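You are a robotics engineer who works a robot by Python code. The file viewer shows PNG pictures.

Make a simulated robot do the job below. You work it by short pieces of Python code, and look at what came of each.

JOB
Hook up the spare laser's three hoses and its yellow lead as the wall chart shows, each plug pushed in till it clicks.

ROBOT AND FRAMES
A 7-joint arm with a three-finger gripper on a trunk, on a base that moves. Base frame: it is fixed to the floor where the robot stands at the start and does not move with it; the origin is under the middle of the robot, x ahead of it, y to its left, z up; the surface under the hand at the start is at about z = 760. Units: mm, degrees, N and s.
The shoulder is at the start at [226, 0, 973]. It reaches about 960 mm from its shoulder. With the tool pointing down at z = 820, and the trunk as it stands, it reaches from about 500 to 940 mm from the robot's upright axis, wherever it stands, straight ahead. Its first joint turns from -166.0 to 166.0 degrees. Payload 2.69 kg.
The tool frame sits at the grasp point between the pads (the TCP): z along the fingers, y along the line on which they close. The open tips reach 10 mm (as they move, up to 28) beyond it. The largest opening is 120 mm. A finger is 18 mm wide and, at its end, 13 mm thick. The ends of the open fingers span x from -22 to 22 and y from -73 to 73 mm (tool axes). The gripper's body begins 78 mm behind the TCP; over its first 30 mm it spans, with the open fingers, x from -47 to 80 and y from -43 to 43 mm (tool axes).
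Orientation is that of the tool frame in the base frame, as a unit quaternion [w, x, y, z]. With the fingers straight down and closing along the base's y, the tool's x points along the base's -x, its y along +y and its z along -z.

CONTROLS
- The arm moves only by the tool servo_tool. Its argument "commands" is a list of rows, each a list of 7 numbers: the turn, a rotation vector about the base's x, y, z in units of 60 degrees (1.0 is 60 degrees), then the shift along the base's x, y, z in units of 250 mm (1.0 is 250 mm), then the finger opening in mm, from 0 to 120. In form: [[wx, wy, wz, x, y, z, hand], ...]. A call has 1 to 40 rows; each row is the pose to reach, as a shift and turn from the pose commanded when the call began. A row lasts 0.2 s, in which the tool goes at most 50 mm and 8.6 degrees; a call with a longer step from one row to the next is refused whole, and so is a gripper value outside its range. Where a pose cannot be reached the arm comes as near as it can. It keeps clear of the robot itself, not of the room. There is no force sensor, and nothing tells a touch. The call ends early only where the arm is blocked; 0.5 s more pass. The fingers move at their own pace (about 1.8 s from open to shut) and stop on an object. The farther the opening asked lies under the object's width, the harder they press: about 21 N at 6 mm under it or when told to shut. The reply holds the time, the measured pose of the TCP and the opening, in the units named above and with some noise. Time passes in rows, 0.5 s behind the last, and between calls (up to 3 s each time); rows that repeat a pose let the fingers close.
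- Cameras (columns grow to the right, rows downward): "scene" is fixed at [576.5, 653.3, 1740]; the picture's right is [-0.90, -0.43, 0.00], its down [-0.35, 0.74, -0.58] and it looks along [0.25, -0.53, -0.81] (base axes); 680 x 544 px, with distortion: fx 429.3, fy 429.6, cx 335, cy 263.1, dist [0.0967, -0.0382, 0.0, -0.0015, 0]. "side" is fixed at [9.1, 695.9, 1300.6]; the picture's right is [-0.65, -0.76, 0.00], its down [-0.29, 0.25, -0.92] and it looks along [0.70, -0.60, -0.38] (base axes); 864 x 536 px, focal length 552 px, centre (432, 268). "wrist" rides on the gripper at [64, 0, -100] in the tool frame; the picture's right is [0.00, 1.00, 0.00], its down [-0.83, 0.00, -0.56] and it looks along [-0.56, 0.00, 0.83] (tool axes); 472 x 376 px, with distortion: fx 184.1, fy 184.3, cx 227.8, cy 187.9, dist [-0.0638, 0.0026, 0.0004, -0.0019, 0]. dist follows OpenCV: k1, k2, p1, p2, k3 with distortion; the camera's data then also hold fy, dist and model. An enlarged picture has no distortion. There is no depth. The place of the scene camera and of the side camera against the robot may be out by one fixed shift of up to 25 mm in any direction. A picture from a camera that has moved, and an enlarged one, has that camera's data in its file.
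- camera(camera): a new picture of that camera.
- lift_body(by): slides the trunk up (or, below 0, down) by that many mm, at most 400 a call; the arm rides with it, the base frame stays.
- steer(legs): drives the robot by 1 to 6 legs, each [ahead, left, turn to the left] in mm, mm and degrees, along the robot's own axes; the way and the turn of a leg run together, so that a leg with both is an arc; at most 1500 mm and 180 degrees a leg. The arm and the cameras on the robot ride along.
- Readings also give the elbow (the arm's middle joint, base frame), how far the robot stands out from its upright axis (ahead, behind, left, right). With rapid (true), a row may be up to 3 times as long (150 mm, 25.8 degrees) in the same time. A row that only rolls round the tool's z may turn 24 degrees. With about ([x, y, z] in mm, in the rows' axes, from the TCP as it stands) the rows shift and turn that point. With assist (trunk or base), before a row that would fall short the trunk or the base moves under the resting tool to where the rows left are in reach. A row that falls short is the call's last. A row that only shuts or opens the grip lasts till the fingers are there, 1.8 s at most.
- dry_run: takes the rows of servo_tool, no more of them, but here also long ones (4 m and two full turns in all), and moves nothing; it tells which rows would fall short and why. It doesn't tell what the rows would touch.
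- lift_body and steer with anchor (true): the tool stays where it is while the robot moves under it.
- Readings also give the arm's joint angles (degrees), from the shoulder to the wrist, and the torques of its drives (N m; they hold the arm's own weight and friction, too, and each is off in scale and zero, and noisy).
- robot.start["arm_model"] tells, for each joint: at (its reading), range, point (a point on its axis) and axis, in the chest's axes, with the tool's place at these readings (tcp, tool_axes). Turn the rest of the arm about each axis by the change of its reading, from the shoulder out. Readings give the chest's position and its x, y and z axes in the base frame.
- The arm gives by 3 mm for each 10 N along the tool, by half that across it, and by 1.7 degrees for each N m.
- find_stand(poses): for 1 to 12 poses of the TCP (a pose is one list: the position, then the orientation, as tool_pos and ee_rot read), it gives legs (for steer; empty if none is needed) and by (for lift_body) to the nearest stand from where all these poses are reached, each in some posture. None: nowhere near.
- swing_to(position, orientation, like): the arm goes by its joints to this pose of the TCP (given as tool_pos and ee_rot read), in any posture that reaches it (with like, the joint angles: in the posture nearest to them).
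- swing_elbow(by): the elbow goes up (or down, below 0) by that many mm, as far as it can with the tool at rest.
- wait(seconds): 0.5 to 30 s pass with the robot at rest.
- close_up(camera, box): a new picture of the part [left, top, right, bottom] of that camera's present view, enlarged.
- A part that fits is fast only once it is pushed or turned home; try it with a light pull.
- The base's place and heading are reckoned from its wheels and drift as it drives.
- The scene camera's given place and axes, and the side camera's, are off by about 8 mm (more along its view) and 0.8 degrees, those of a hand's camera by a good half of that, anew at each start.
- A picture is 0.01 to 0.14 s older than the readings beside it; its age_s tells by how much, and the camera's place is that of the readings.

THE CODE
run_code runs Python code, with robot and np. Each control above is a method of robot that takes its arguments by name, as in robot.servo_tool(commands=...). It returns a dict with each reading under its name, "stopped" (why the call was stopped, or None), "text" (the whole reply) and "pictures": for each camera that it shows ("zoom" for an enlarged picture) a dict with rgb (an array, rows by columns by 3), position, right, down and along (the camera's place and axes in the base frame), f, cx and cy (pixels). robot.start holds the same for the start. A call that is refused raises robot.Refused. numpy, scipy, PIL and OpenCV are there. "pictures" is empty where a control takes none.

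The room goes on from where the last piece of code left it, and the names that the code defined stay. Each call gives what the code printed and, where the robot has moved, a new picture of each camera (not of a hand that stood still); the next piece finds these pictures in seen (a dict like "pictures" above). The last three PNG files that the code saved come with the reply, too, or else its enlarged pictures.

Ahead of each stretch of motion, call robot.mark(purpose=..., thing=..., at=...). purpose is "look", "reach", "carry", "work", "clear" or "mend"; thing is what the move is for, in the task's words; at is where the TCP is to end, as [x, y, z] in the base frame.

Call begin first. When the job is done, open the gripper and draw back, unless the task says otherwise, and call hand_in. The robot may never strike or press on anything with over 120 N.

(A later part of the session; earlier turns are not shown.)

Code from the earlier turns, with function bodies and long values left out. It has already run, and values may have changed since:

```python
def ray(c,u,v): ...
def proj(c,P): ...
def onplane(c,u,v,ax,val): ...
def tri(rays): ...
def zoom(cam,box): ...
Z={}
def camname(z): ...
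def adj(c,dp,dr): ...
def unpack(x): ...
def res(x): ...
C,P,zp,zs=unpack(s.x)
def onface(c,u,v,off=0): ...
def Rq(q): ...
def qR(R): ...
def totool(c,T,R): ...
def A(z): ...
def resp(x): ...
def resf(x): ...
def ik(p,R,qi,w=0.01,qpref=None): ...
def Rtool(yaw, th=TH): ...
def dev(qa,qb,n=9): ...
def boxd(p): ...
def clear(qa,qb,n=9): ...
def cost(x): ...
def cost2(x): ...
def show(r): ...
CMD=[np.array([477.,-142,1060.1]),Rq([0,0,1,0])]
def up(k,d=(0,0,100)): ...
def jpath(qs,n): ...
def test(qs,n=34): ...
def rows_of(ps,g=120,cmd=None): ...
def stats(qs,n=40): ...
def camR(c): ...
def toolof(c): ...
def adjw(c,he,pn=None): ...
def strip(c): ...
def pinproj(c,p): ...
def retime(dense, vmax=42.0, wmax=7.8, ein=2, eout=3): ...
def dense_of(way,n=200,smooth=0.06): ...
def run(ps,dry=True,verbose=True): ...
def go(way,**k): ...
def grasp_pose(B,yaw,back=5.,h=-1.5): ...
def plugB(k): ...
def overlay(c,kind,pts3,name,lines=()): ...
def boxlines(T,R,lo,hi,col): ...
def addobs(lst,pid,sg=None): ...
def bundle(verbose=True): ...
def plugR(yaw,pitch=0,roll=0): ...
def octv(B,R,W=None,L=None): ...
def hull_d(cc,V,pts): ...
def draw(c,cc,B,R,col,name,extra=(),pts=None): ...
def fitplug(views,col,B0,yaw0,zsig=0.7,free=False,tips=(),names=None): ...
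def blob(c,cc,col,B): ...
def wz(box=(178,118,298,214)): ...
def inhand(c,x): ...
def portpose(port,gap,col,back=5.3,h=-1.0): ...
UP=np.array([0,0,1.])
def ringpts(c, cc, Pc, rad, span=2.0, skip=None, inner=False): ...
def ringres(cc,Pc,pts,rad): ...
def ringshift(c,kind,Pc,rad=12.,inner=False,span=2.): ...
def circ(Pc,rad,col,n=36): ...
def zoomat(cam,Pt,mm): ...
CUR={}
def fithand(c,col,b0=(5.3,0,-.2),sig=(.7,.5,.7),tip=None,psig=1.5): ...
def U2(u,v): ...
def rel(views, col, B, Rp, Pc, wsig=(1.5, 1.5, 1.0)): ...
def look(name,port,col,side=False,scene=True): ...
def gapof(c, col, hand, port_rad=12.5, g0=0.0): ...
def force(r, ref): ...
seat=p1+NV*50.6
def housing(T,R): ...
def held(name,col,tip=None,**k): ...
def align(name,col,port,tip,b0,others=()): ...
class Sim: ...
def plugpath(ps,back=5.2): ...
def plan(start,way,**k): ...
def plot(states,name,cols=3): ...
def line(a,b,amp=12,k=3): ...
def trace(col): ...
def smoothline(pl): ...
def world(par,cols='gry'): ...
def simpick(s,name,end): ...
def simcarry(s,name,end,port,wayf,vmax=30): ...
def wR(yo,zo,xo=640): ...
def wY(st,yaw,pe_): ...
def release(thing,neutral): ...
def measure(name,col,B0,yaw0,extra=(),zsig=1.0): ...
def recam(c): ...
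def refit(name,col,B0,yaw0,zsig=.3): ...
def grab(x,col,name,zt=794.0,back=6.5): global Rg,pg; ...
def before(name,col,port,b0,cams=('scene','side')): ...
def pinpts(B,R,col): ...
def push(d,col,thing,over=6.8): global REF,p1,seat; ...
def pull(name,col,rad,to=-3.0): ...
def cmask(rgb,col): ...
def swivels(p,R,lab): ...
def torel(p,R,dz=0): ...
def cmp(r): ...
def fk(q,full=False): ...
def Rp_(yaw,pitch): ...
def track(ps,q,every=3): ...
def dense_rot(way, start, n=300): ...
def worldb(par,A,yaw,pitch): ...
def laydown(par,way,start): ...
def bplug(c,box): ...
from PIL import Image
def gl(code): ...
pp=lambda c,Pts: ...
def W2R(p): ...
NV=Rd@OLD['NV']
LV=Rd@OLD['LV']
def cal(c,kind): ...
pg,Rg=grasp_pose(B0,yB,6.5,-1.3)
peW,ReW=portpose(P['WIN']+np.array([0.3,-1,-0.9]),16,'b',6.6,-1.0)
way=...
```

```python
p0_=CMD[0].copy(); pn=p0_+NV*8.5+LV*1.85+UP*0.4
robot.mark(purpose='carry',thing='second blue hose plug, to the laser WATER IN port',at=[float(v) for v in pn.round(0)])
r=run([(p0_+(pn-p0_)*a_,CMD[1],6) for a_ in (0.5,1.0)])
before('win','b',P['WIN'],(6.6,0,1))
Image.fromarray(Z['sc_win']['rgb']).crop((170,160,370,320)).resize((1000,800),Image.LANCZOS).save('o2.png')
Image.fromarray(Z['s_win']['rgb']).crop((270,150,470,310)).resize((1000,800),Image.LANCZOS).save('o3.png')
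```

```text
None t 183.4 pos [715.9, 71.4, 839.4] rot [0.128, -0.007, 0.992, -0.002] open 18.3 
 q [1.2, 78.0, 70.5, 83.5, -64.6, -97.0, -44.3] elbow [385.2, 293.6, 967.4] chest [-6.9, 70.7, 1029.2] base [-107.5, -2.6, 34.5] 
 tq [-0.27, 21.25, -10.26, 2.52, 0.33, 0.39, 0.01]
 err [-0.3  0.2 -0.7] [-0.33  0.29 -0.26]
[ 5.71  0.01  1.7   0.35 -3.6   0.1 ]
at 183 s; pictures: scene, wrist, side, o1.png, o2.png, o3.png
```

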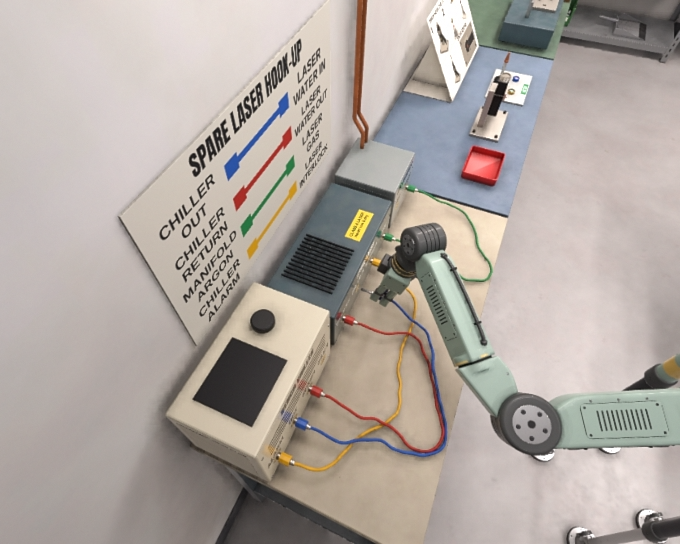

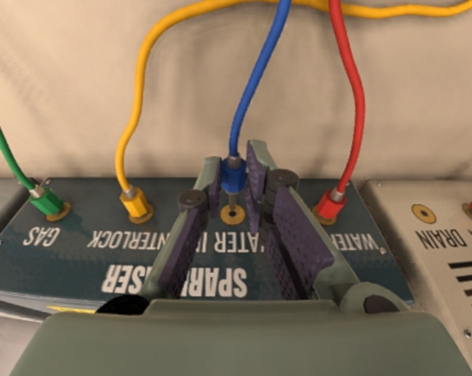

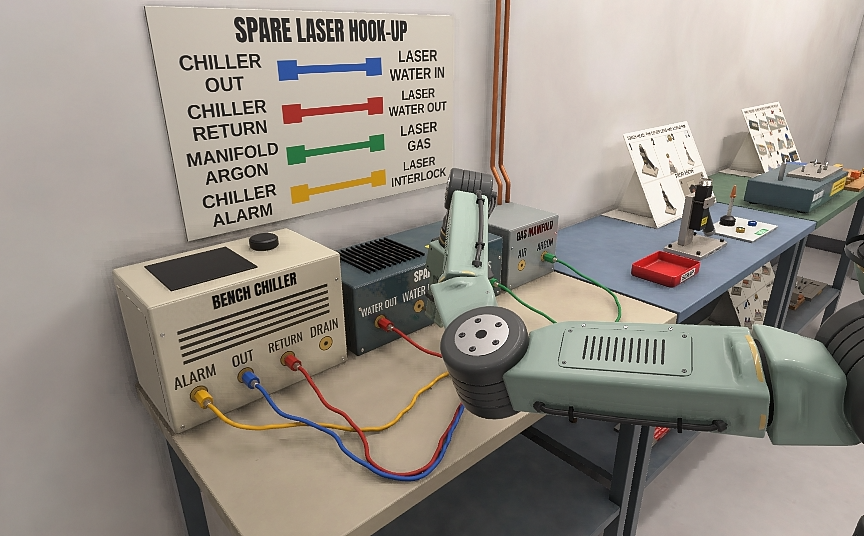

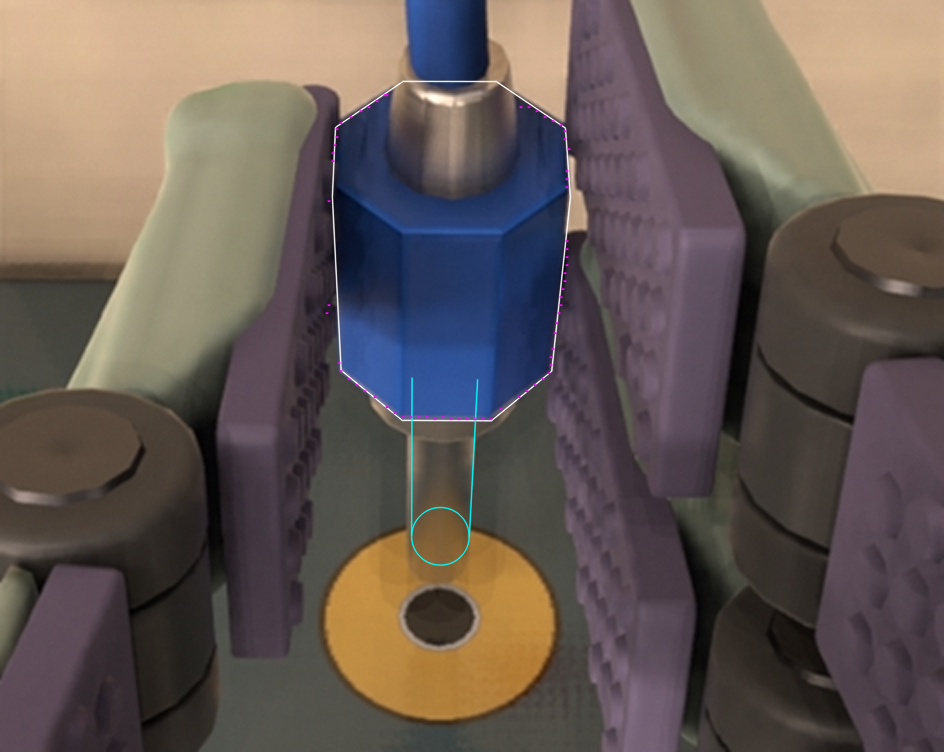

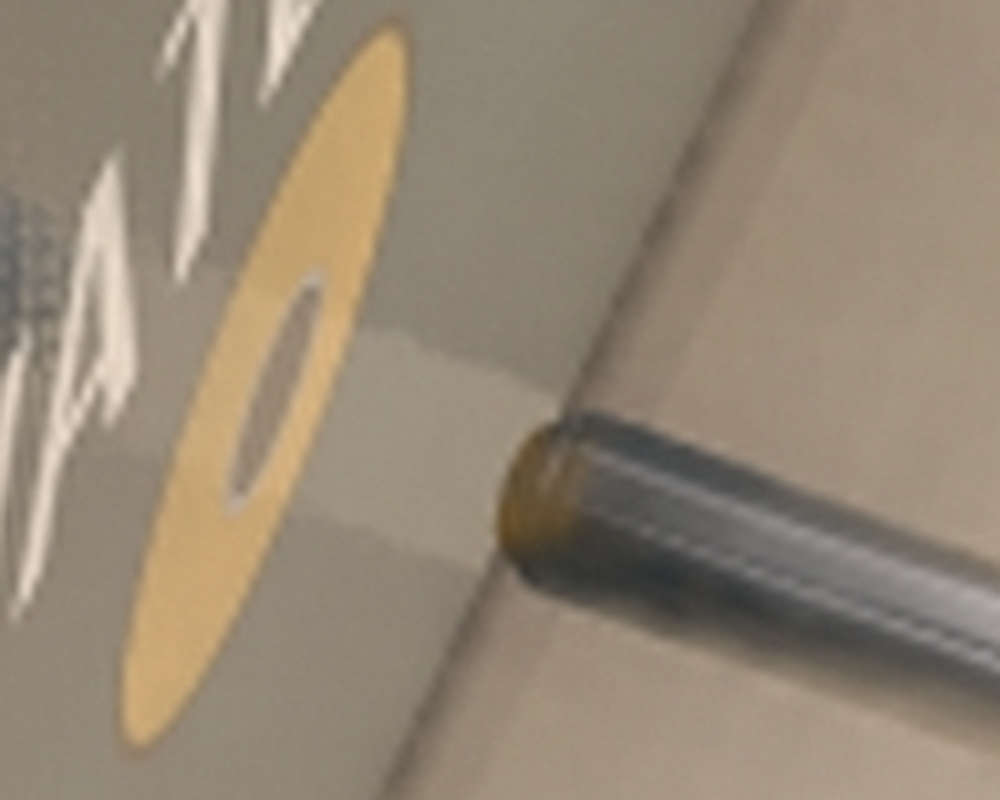

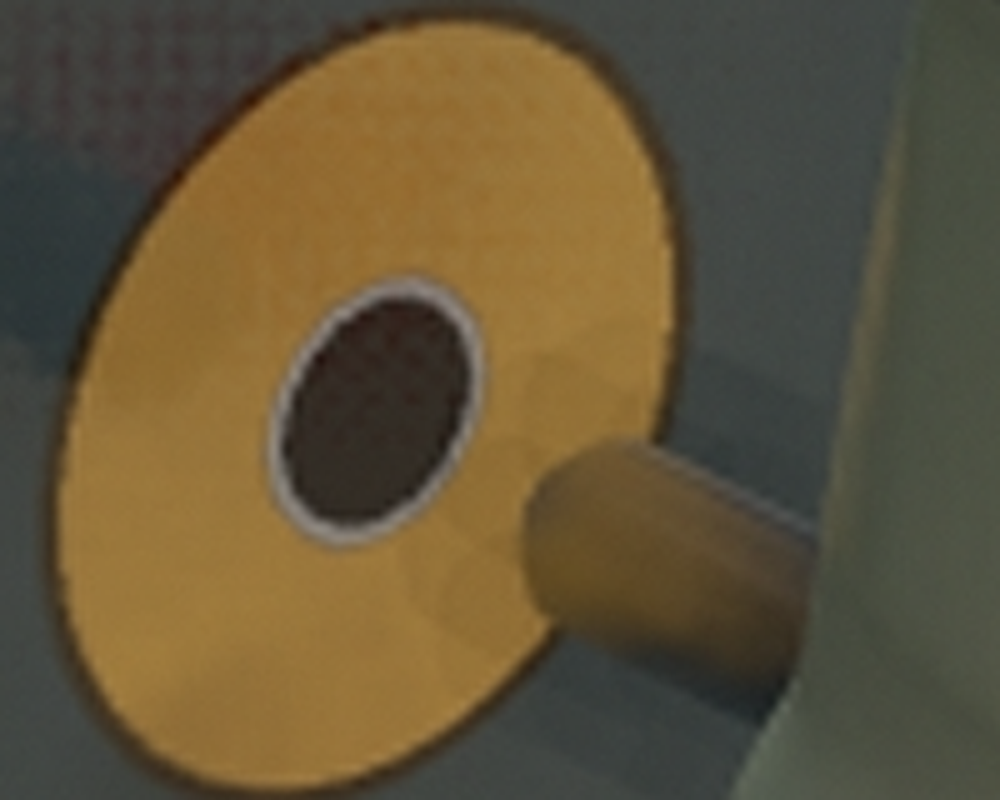

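```python
d,xh=align('w_win','b',P['WIN'],(439,556,440,617),(6.6,0,1),[(Z['sc_win'],'scene',(272.5,257.5),(224.7,238.1)),(Z['s_win'],'side',(384.5,254),(345,231.7))])
```

```text
hand [ 6.43  0.05  0.89  0.19 -0.07 -0.12] axis yaw/pitch -0.16763981556000318 -0.16757243830306864 
port [784.05  70.74 814.41] ring r 4.344499450257575 
wrist only [-7.04 -0.09 -0.93]
all (array([-5.81, -0.2 , -1.36]), array([ 0.41, -0.05, -0.04, -0.83,  0.03,  0.39]), np.float64(3.29052607742625))
at 183 s; pictures: none, as the robot has not moved
```

```python
cw=cal(Z['w_win'],'wrist'); c1=cal(Z['sc_win'],'scene'); c2=cal(Z['s_win'],'side')
obs={'w':(cw,U2(439,556),U2(440,617)),'sc':(c1,(272.5,257.5),(224.7,238.1)),'si':(c2,(384.5,254),(345,231.7))}
Pc_=np.array([784.05,70.74,814.41])
def solve(keys):
    A_=[];b_=[]
    for k in keys:
        c_,tp_,h_=obs[k]
        J=np.stack([(proj(c_,Pc_-NV*3+v*0.5)[0]-proj(c_,Pc_-NV*3-v*0.5)[0]) for v in (NV,LV,UP)],1)
        sc_=np.linalg.norm(J,2)
        A_.append(J/sc_); b_.append((np.array(tp_)-np.array(h_))/sc_)
    A_=np.vstack(A_);b_=np.concatenate(b_); s_=np.linalg.lstsq(A_,b_,rcond=None)[0]
    return s_.round(2),(A_@s_-b_).round(2)
for ks in (['w','sc'],['w','si'],['sc','si'],['w','sc','si']): print(ks,*solve(ks))
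```

```text
['w', 'sc'] [-8.37 -0.46 -1.88] [-0.24  0.21  0.01  0.32]
['w', 'si'] [-9.2  -0.23 -0.98] [0.   0.49 0.19 0.46]
['sc', 'si'] [-8.46 -0.4  -0.9 ] [ 0.13 -0.13 -0.16  0.09]
['w', 'sc', 'si'] [-8.54 -0.44 -1.33] [-0.22  0.57  0.19  0.1  -0.08  0.48]
at 183 s; pictures: none, as the robot has not moved
```

```python
obs={'w':(cw,U2(439,556),U2(440,617)),'sc':(c1,(288.3,262.2),(224.7,238.1)),'si':(c2,(393.5,256.9),(345,231.7))}
for ks in (['w','sc'],['w','si'],['sc','si'],['w','sc','si']): print(ks,*solve(ks))
d,xh=align('w_win','b',P['WIN'],(439,556,440,617),(6.6,0,1),[(Z['sc_win'],'scene',(288.3,262.2),(224.7,238.1)),(Z['s_win'],'side',(393.5,256.9),(345,231.7))])
```

```text
['w', 'sc'] [-11.16  -0.17  -0.34] [ 0.08 -0.07 -0.   -0.11]
['w', 'si'] [-10.99  -0.26  -0.34] [0.   0.03 0.01 0.03]
['sc', 'si'] [-11.27   0.04  -0.13] [ 0.03 -0.03 -0.03  0.02]
['w', 'sc', 'si'] [-11.16  -0.15  -0.28] [ 0.11 -0.02 -0.01 -0.13  0.04  0.06]
hand [ 6.43  0.05  0.89  0.19 -0.07 -0.12] axis yaw/pitch -0.16763981556000318 -0.16757243830306864 
port [784.05  70.74 814.41] ring r 4.344499450257575 
wrist only [-7.04 -0.09 -0.93]
all (array([-8.09, -0.1 , -0.18]), array([-0.32, -0.01,  0.29,  0.73,  0.01, -0.45]), np.float64(0.48150187239086495))
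at 183 s; pictures: none, as the robot has not moved
```

```python
r=push(d,'b','blue hose plug into the laser WATER IN port',over=6.8)
look('win2',P['WIN'],'b')
print(gapof(Z['w_win2'],'b',xh,12.5), seat)
```

```text
None t 186.1 pos [754.8, 71.0, 840.2] rot [0.121, -0.01, 0.993, 0.0] open 18.3 
 q [6.8, 80.1, 69.5, 70.9, -64.5, -94.9, -38.6] elbow [408.9, 266.4, 980.6] chest [-8.3, 71.2, 1030.2] base [-107.6, -2.6, 34.5] 
 tq [-0.53, 26.75, -11.93, -0.15, 3.12, 4.3, 0.05]
 err [-6.3 -1.1 -0.1] [-0.16  1.1   0.11]
force [18.84 -0.93]
(array([-0.83, -0.09]), 19) [754.25  71.96 840.29]
at 186 s; pictures: scene, wrist, side, o1.png, o2.png
```

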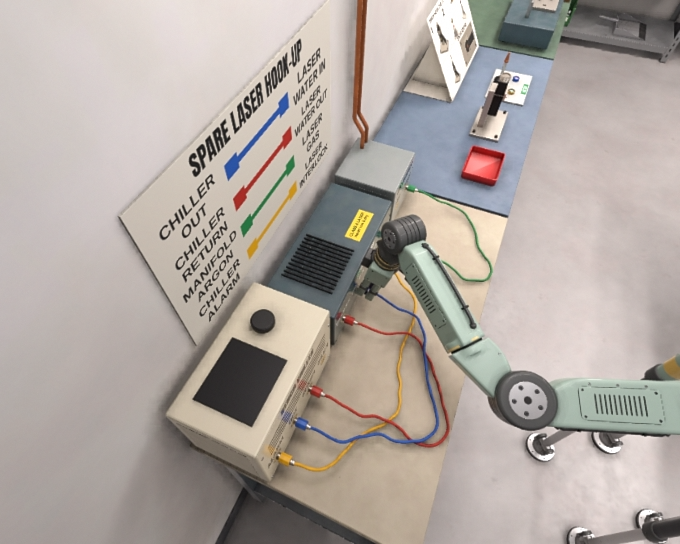

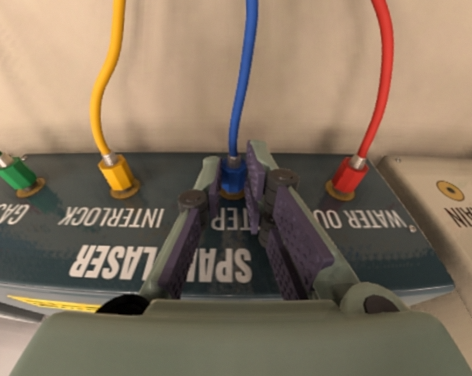

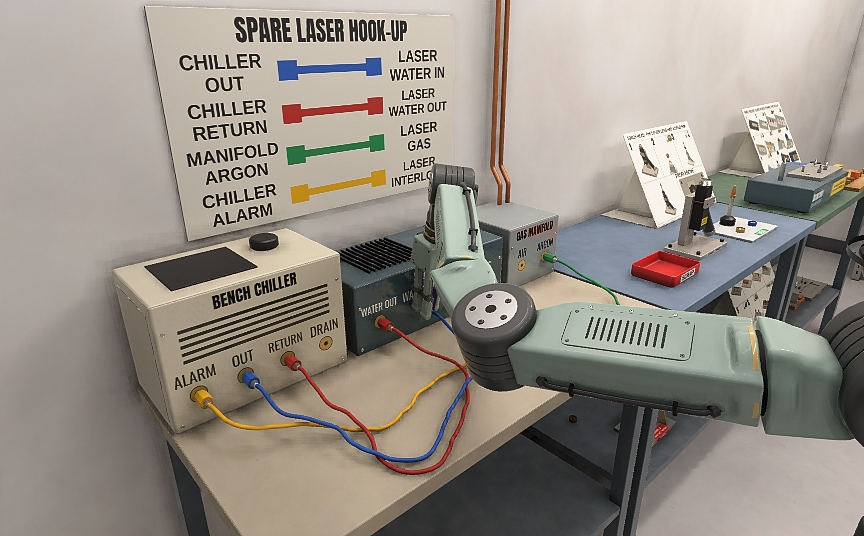

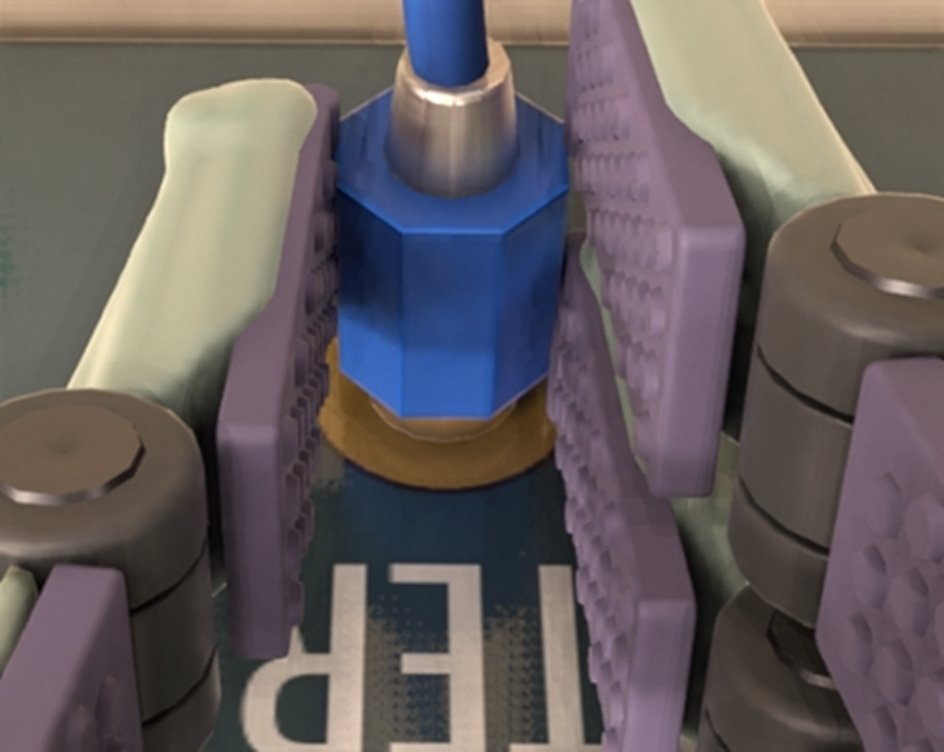

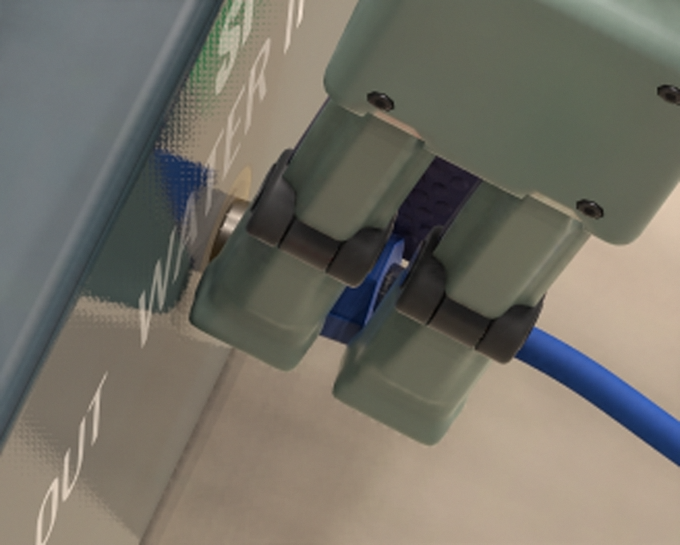

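```python
pull('win3','b',12.5,-3.5)
```

```text
None t 187.0 pos [755.0, 70.0, 840.0] rot [0.132, -0.009, 0.991, 0.0] open 18.3 
 q [5.4, 80.7, 70.7, 73.4, -65.1, -93.8, -40.1] elbow [404.5, 274.2, 979.8] chest [-6.6, 72.3, 1026.9] base [-107.1, -2.6, 34.5] 
 tq [-0.19, 22.18, -9.92, 3.69, -0.74, -1.5, -0.12]
 err [ 4.2 -1.9 -0.3] [-0.13 -0.18 -0.01]
force [-8.43  1.5 ]
gap (array([-0.42, -0.11]), 19)
at 187 s; pictures: scene, wrist, side, o1.png
```

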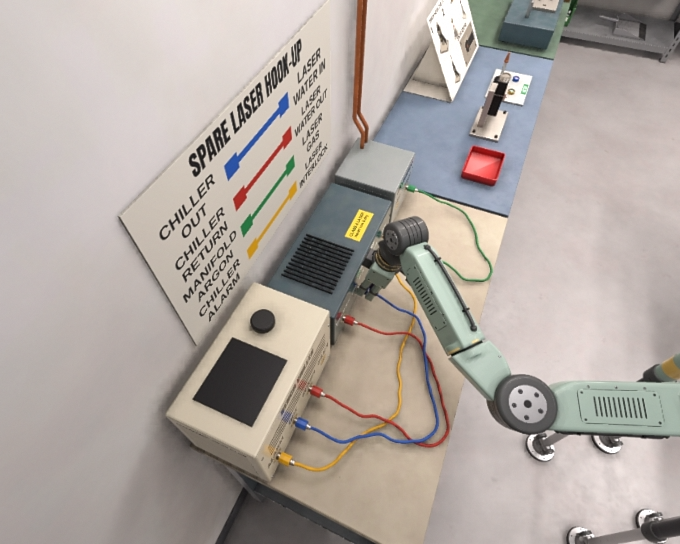

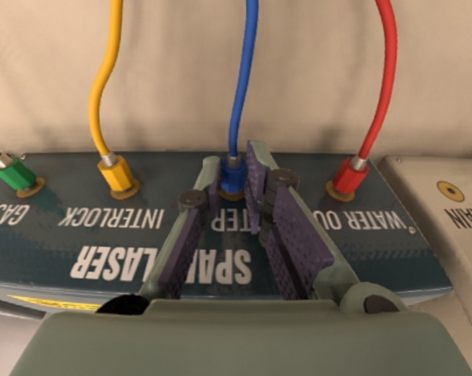

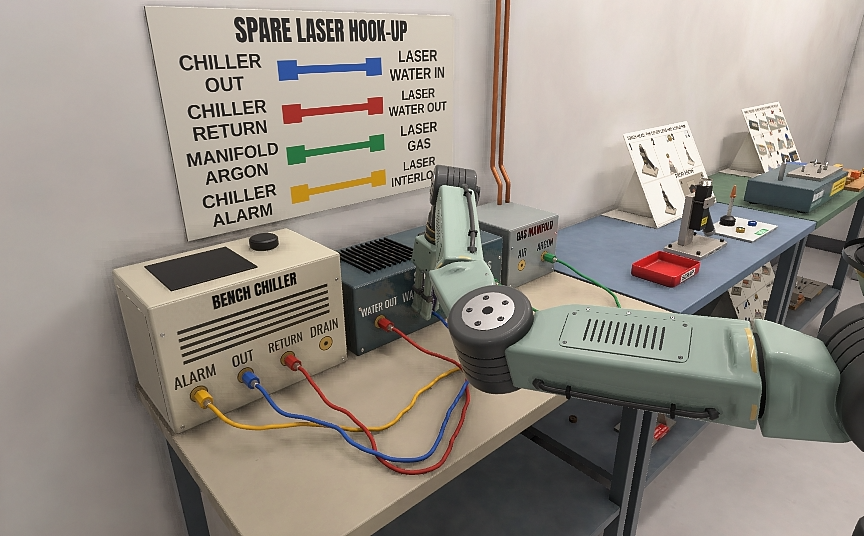

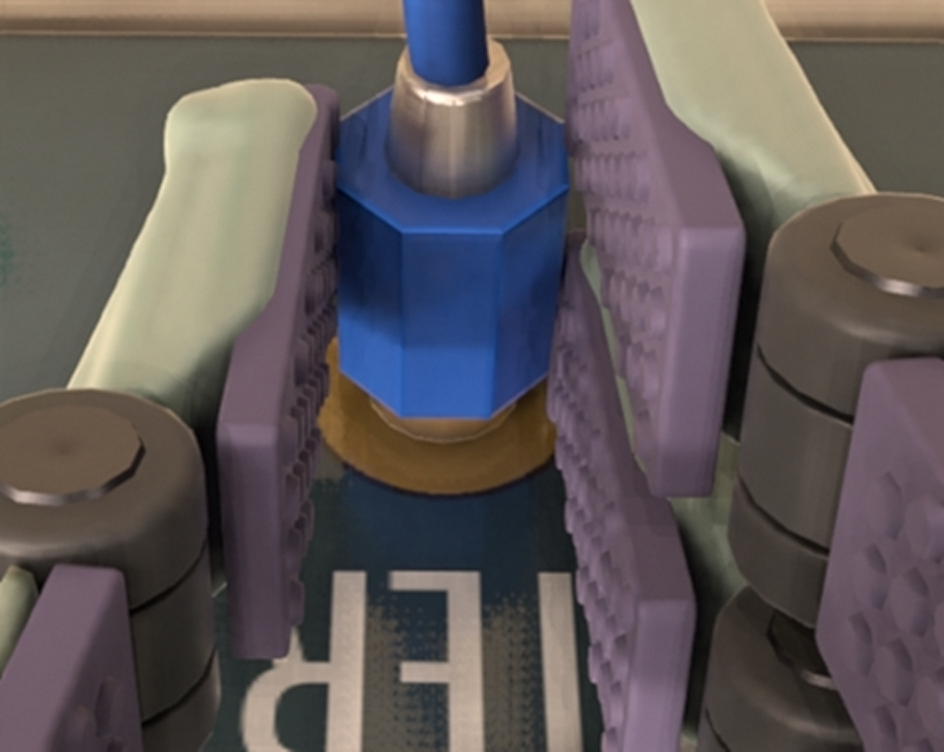

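```python
sA=seat+NV*0.4; Re=CMD[1]
release('blue hose plug in the laser WATER IN port',sA)
endp=np.array([590,20,985.])
robot.mark(purpose='clear',thing='hand away from the hooked-up hoses',at=endp.tolist())
r=go([(sA+[-15,0,30],Re,32),(np.array([685,62,915.]),Rtool(0,20),55),(endp,Rtool(-4,32),110)])
```

```text
None t 190.3 pos [589.7, 18.2, 984.8] rot [0.273, 0.036, 0.961, -0.01] open 109.6 
 q [-8.5, 92.9, 66.4, 117.4, -73.6, -98.0, -65.7] elbow [360.1, 348.6, 1057.8] chest [-7.3, 72.9, 1024.6] base [-107.5, -2.6, 34.5] 
 tq [0.23, 15.66, -9.77, -1.76, 0.76, 0.31, 0.03]
 err [-0.3 -1.8 -0.2] [ 0.05  0.28 -0.28]
at 190 s; pictures: scene, wrist, side
```

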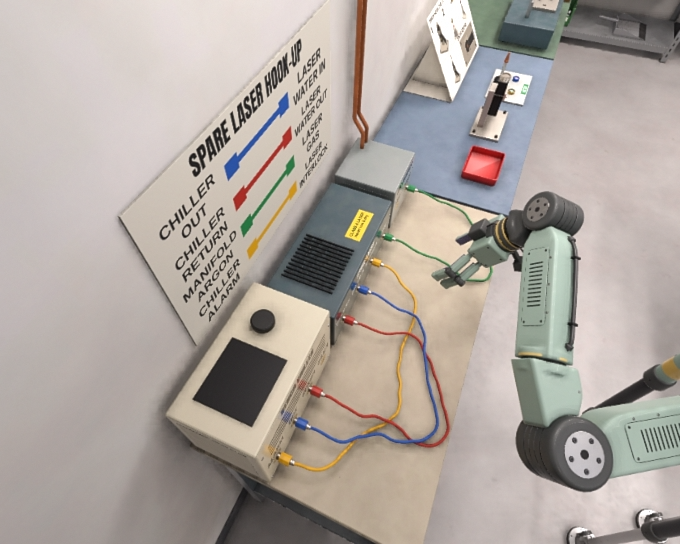

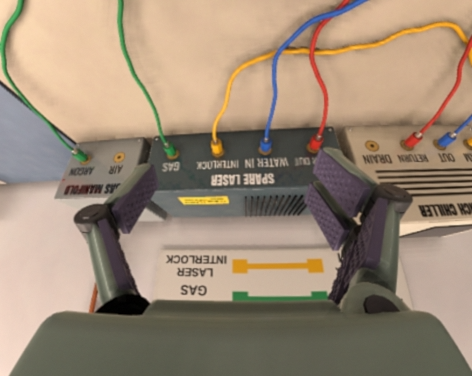

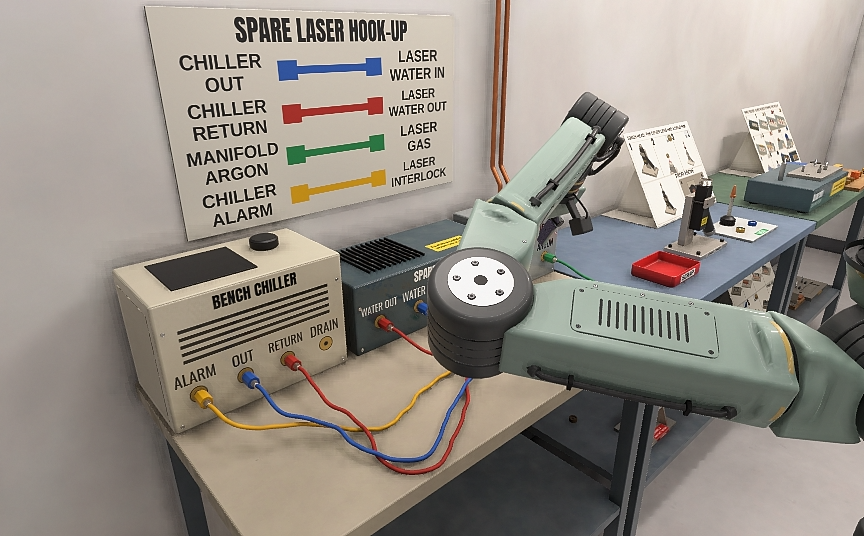

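```python
from PIL import ImageDraw
CUR.clear()
sheet=Image.new('RGB',(4*420,2*336))
for i_,k in enumerate(['ALARM','OUT','RETURN','WOUT','WIN','INTER','GAS','ARGON']):
    z_=zoomat('scene',P[k]-NV*10,75)
    im=Image.fromarray(z_['rgb']).resize((420,336),Image.LANCZOS); ImageDraw.Draw(im).text((5,5),k,fill=(255,0,255))
    sheet.paste(im,((i_%4)*420,(i_//4)*336))
sheet.save('o1.png')
z_=robot.close_up(camera='wrist',box=[40,60,472,260])['pictures']['zoom']; Image.fromarray(z_['rgb']).rotate(180).resize((z_['rgb'].shape[1]*3,z_['rgb'].shape[0]*3),Image.LANCZOS).save('o2.png')
z_=robot.close_up(camera='side',box=[140,0,580,440])['pictures']['zoom']; Image.fromarray(z_['rgb']).save('o3.png')
```

```text
at 190 s; pictures: o1.png, o2.png, o3.png
```

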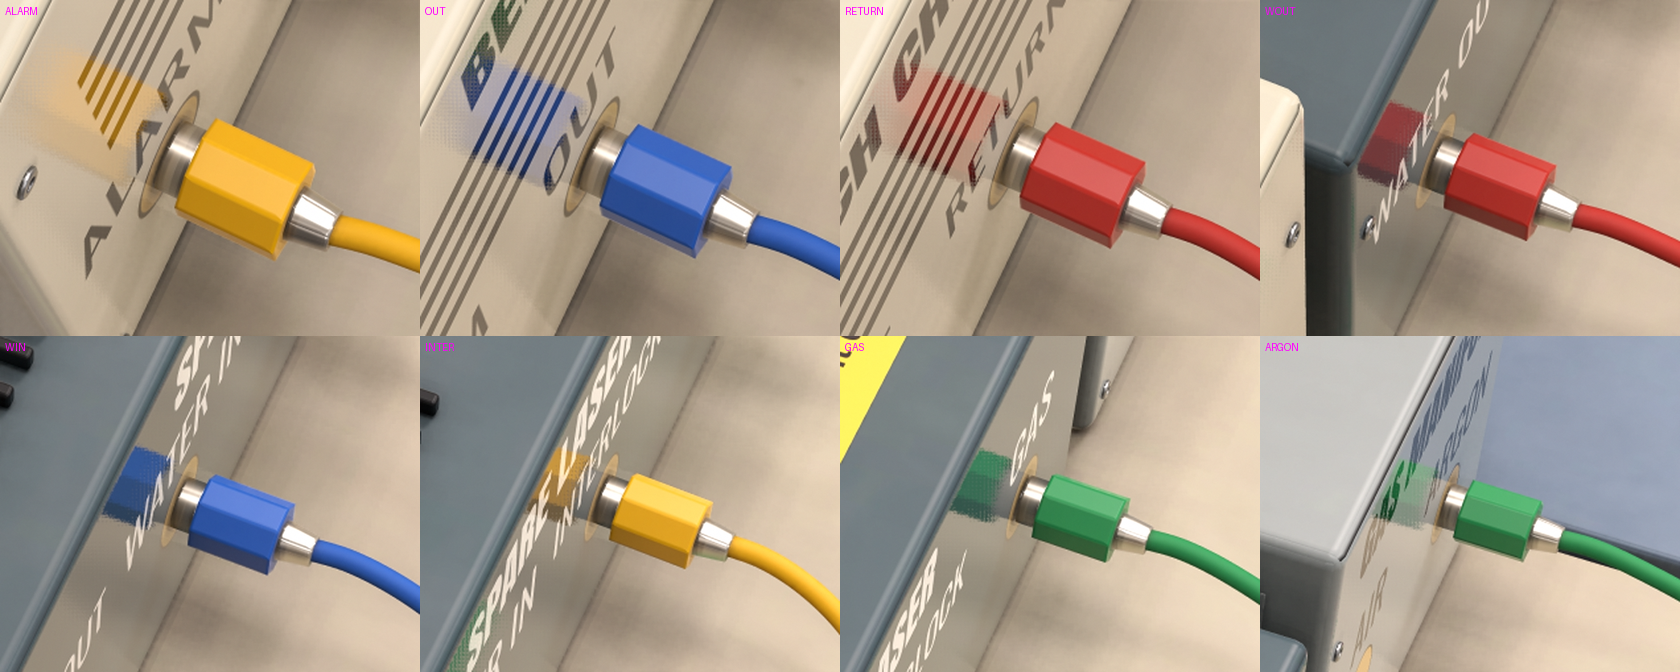

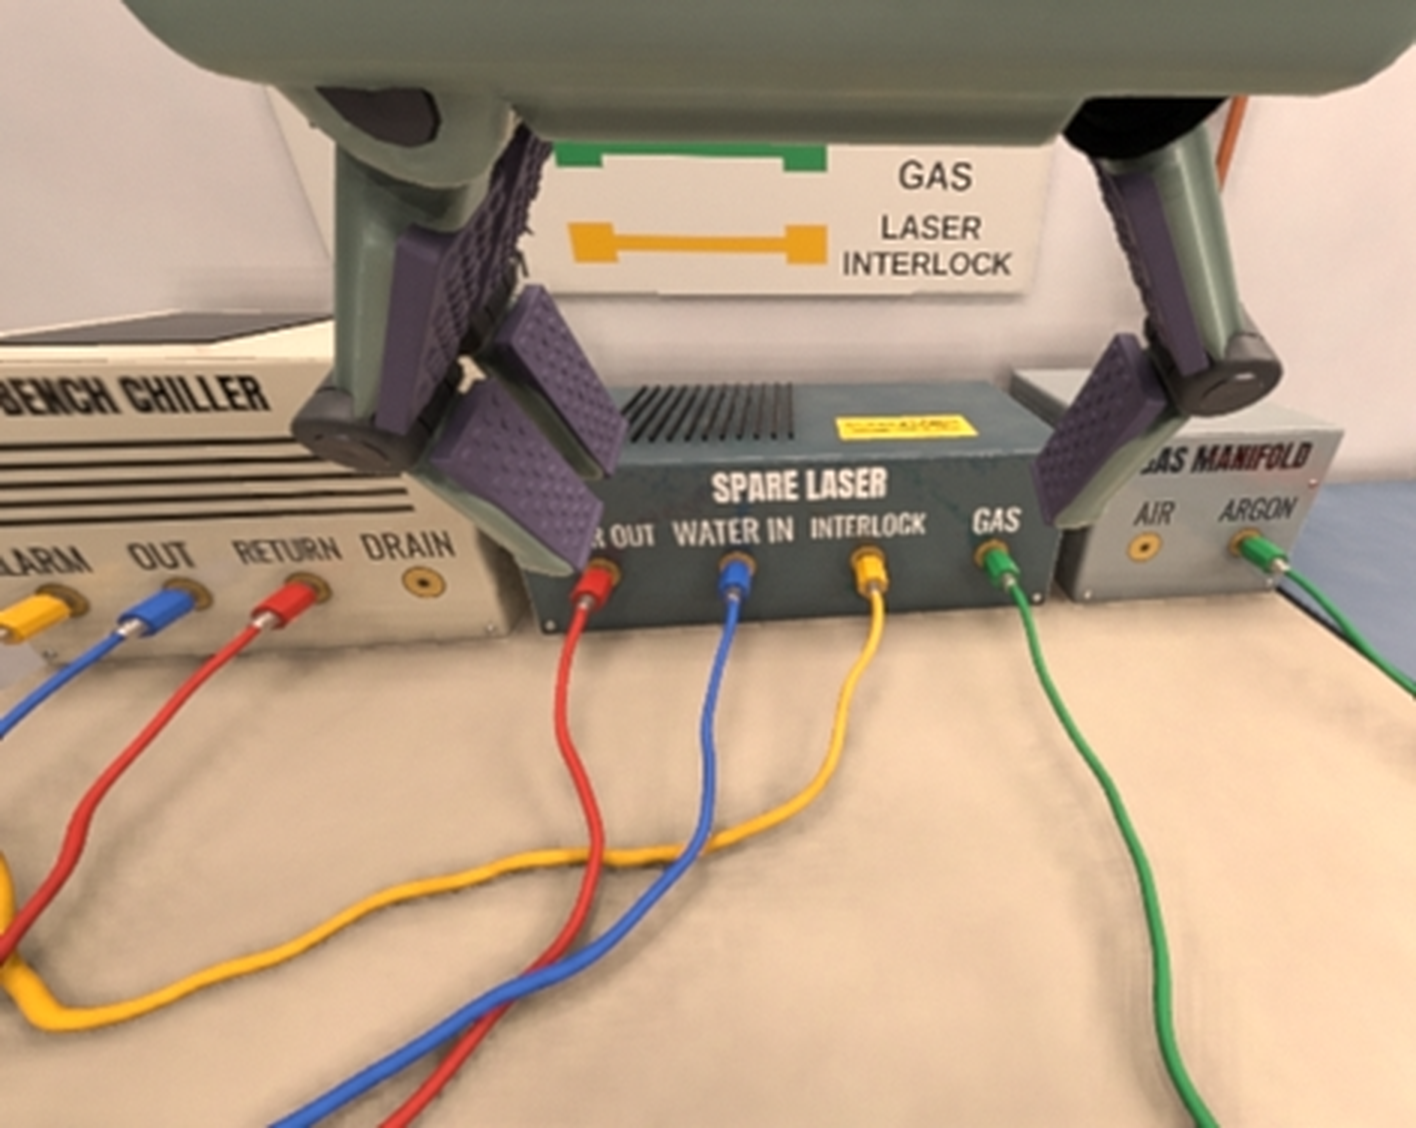

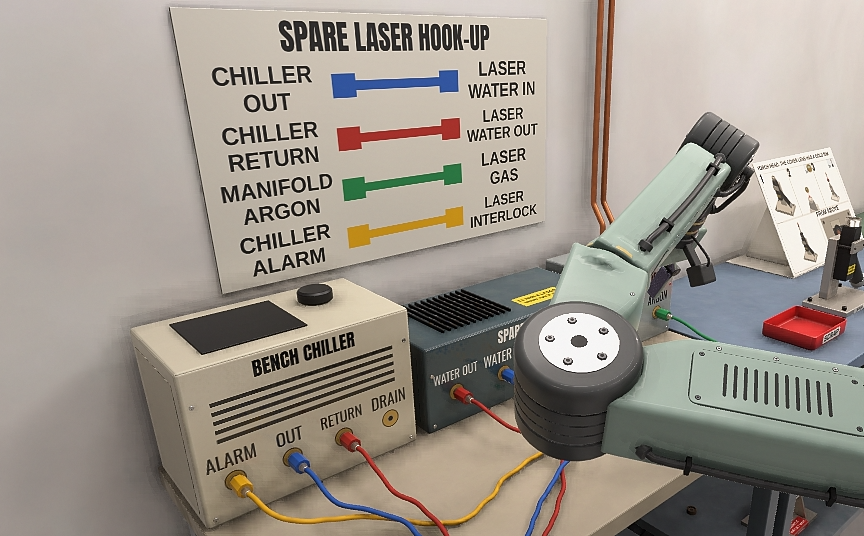

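```python
a0=robot.start['pictures']['scene']['rgb']; a1=robot.camera(camera='scene')['pictures']['scene']['rgb']
df=np.clip(np.abs(a0.astype(int)-a1.astype(int)).sum(2)*2,0,255).astype(np.uint8)
Image.fromarray(np.hstack([a0,a1,np.dstack([df]*3)])).save('o1.png')
```

```text
at 190 s; pictures: none, as the robot has not moved
```

View /tmp/o1.png

```text
The path /tmp/o1.png does not exist. Please provide a valid path.
```

```python
import os
im=Image.fromarray(np.hstack([a0,a1,np.dstack([df]*3)])); print(im.size,os.getcwd())
Image.fromarray(np.hstack([a0,a1])).save('cmp_a.png'); Image.fromarray(df).convert('RGB').save('cmp_b.png')
```

```text
(2040, 544) /workdir/runs/start0
at 190 s; pictures: cmp_a.png, cmp_b.png
```

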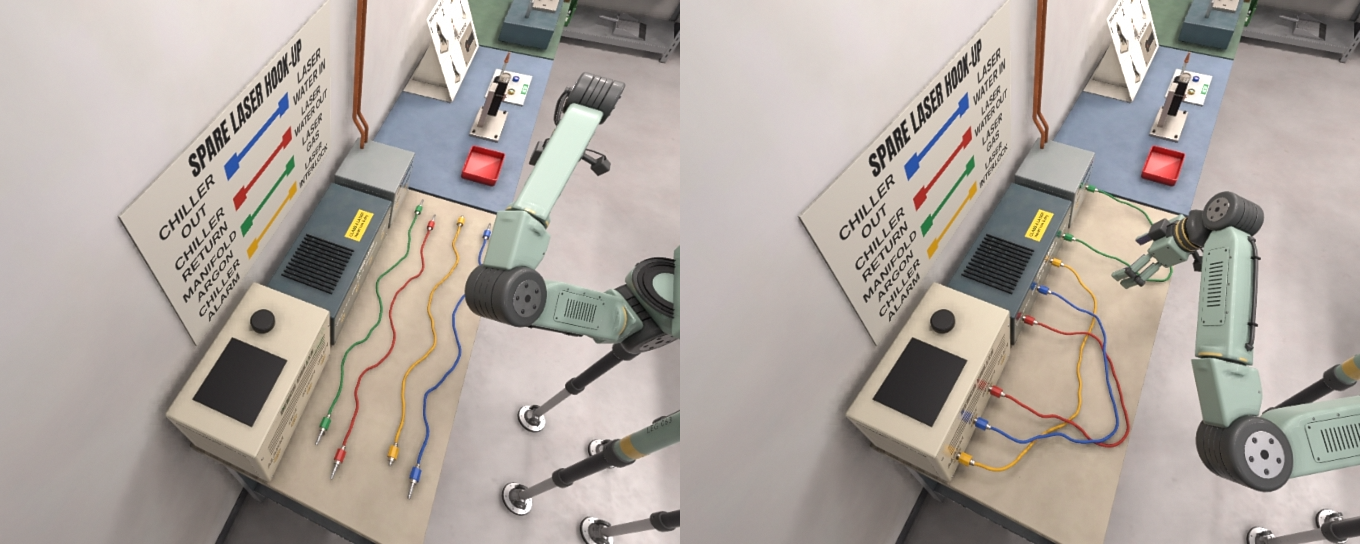

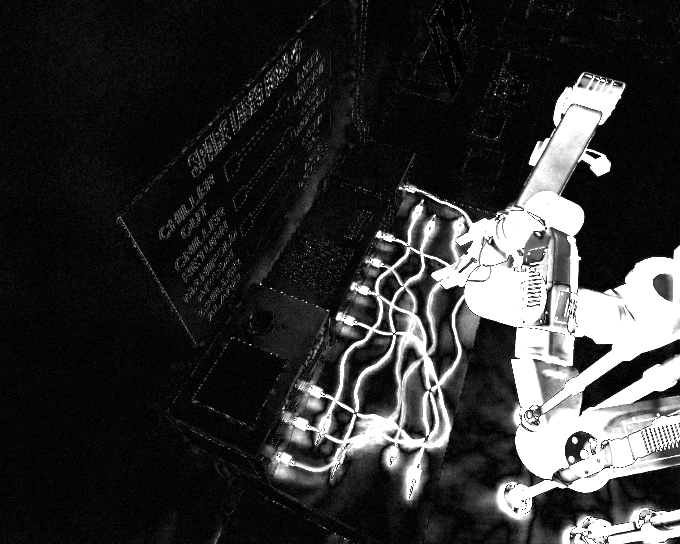

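Request:
hand_in()

```text
Handed in.
```

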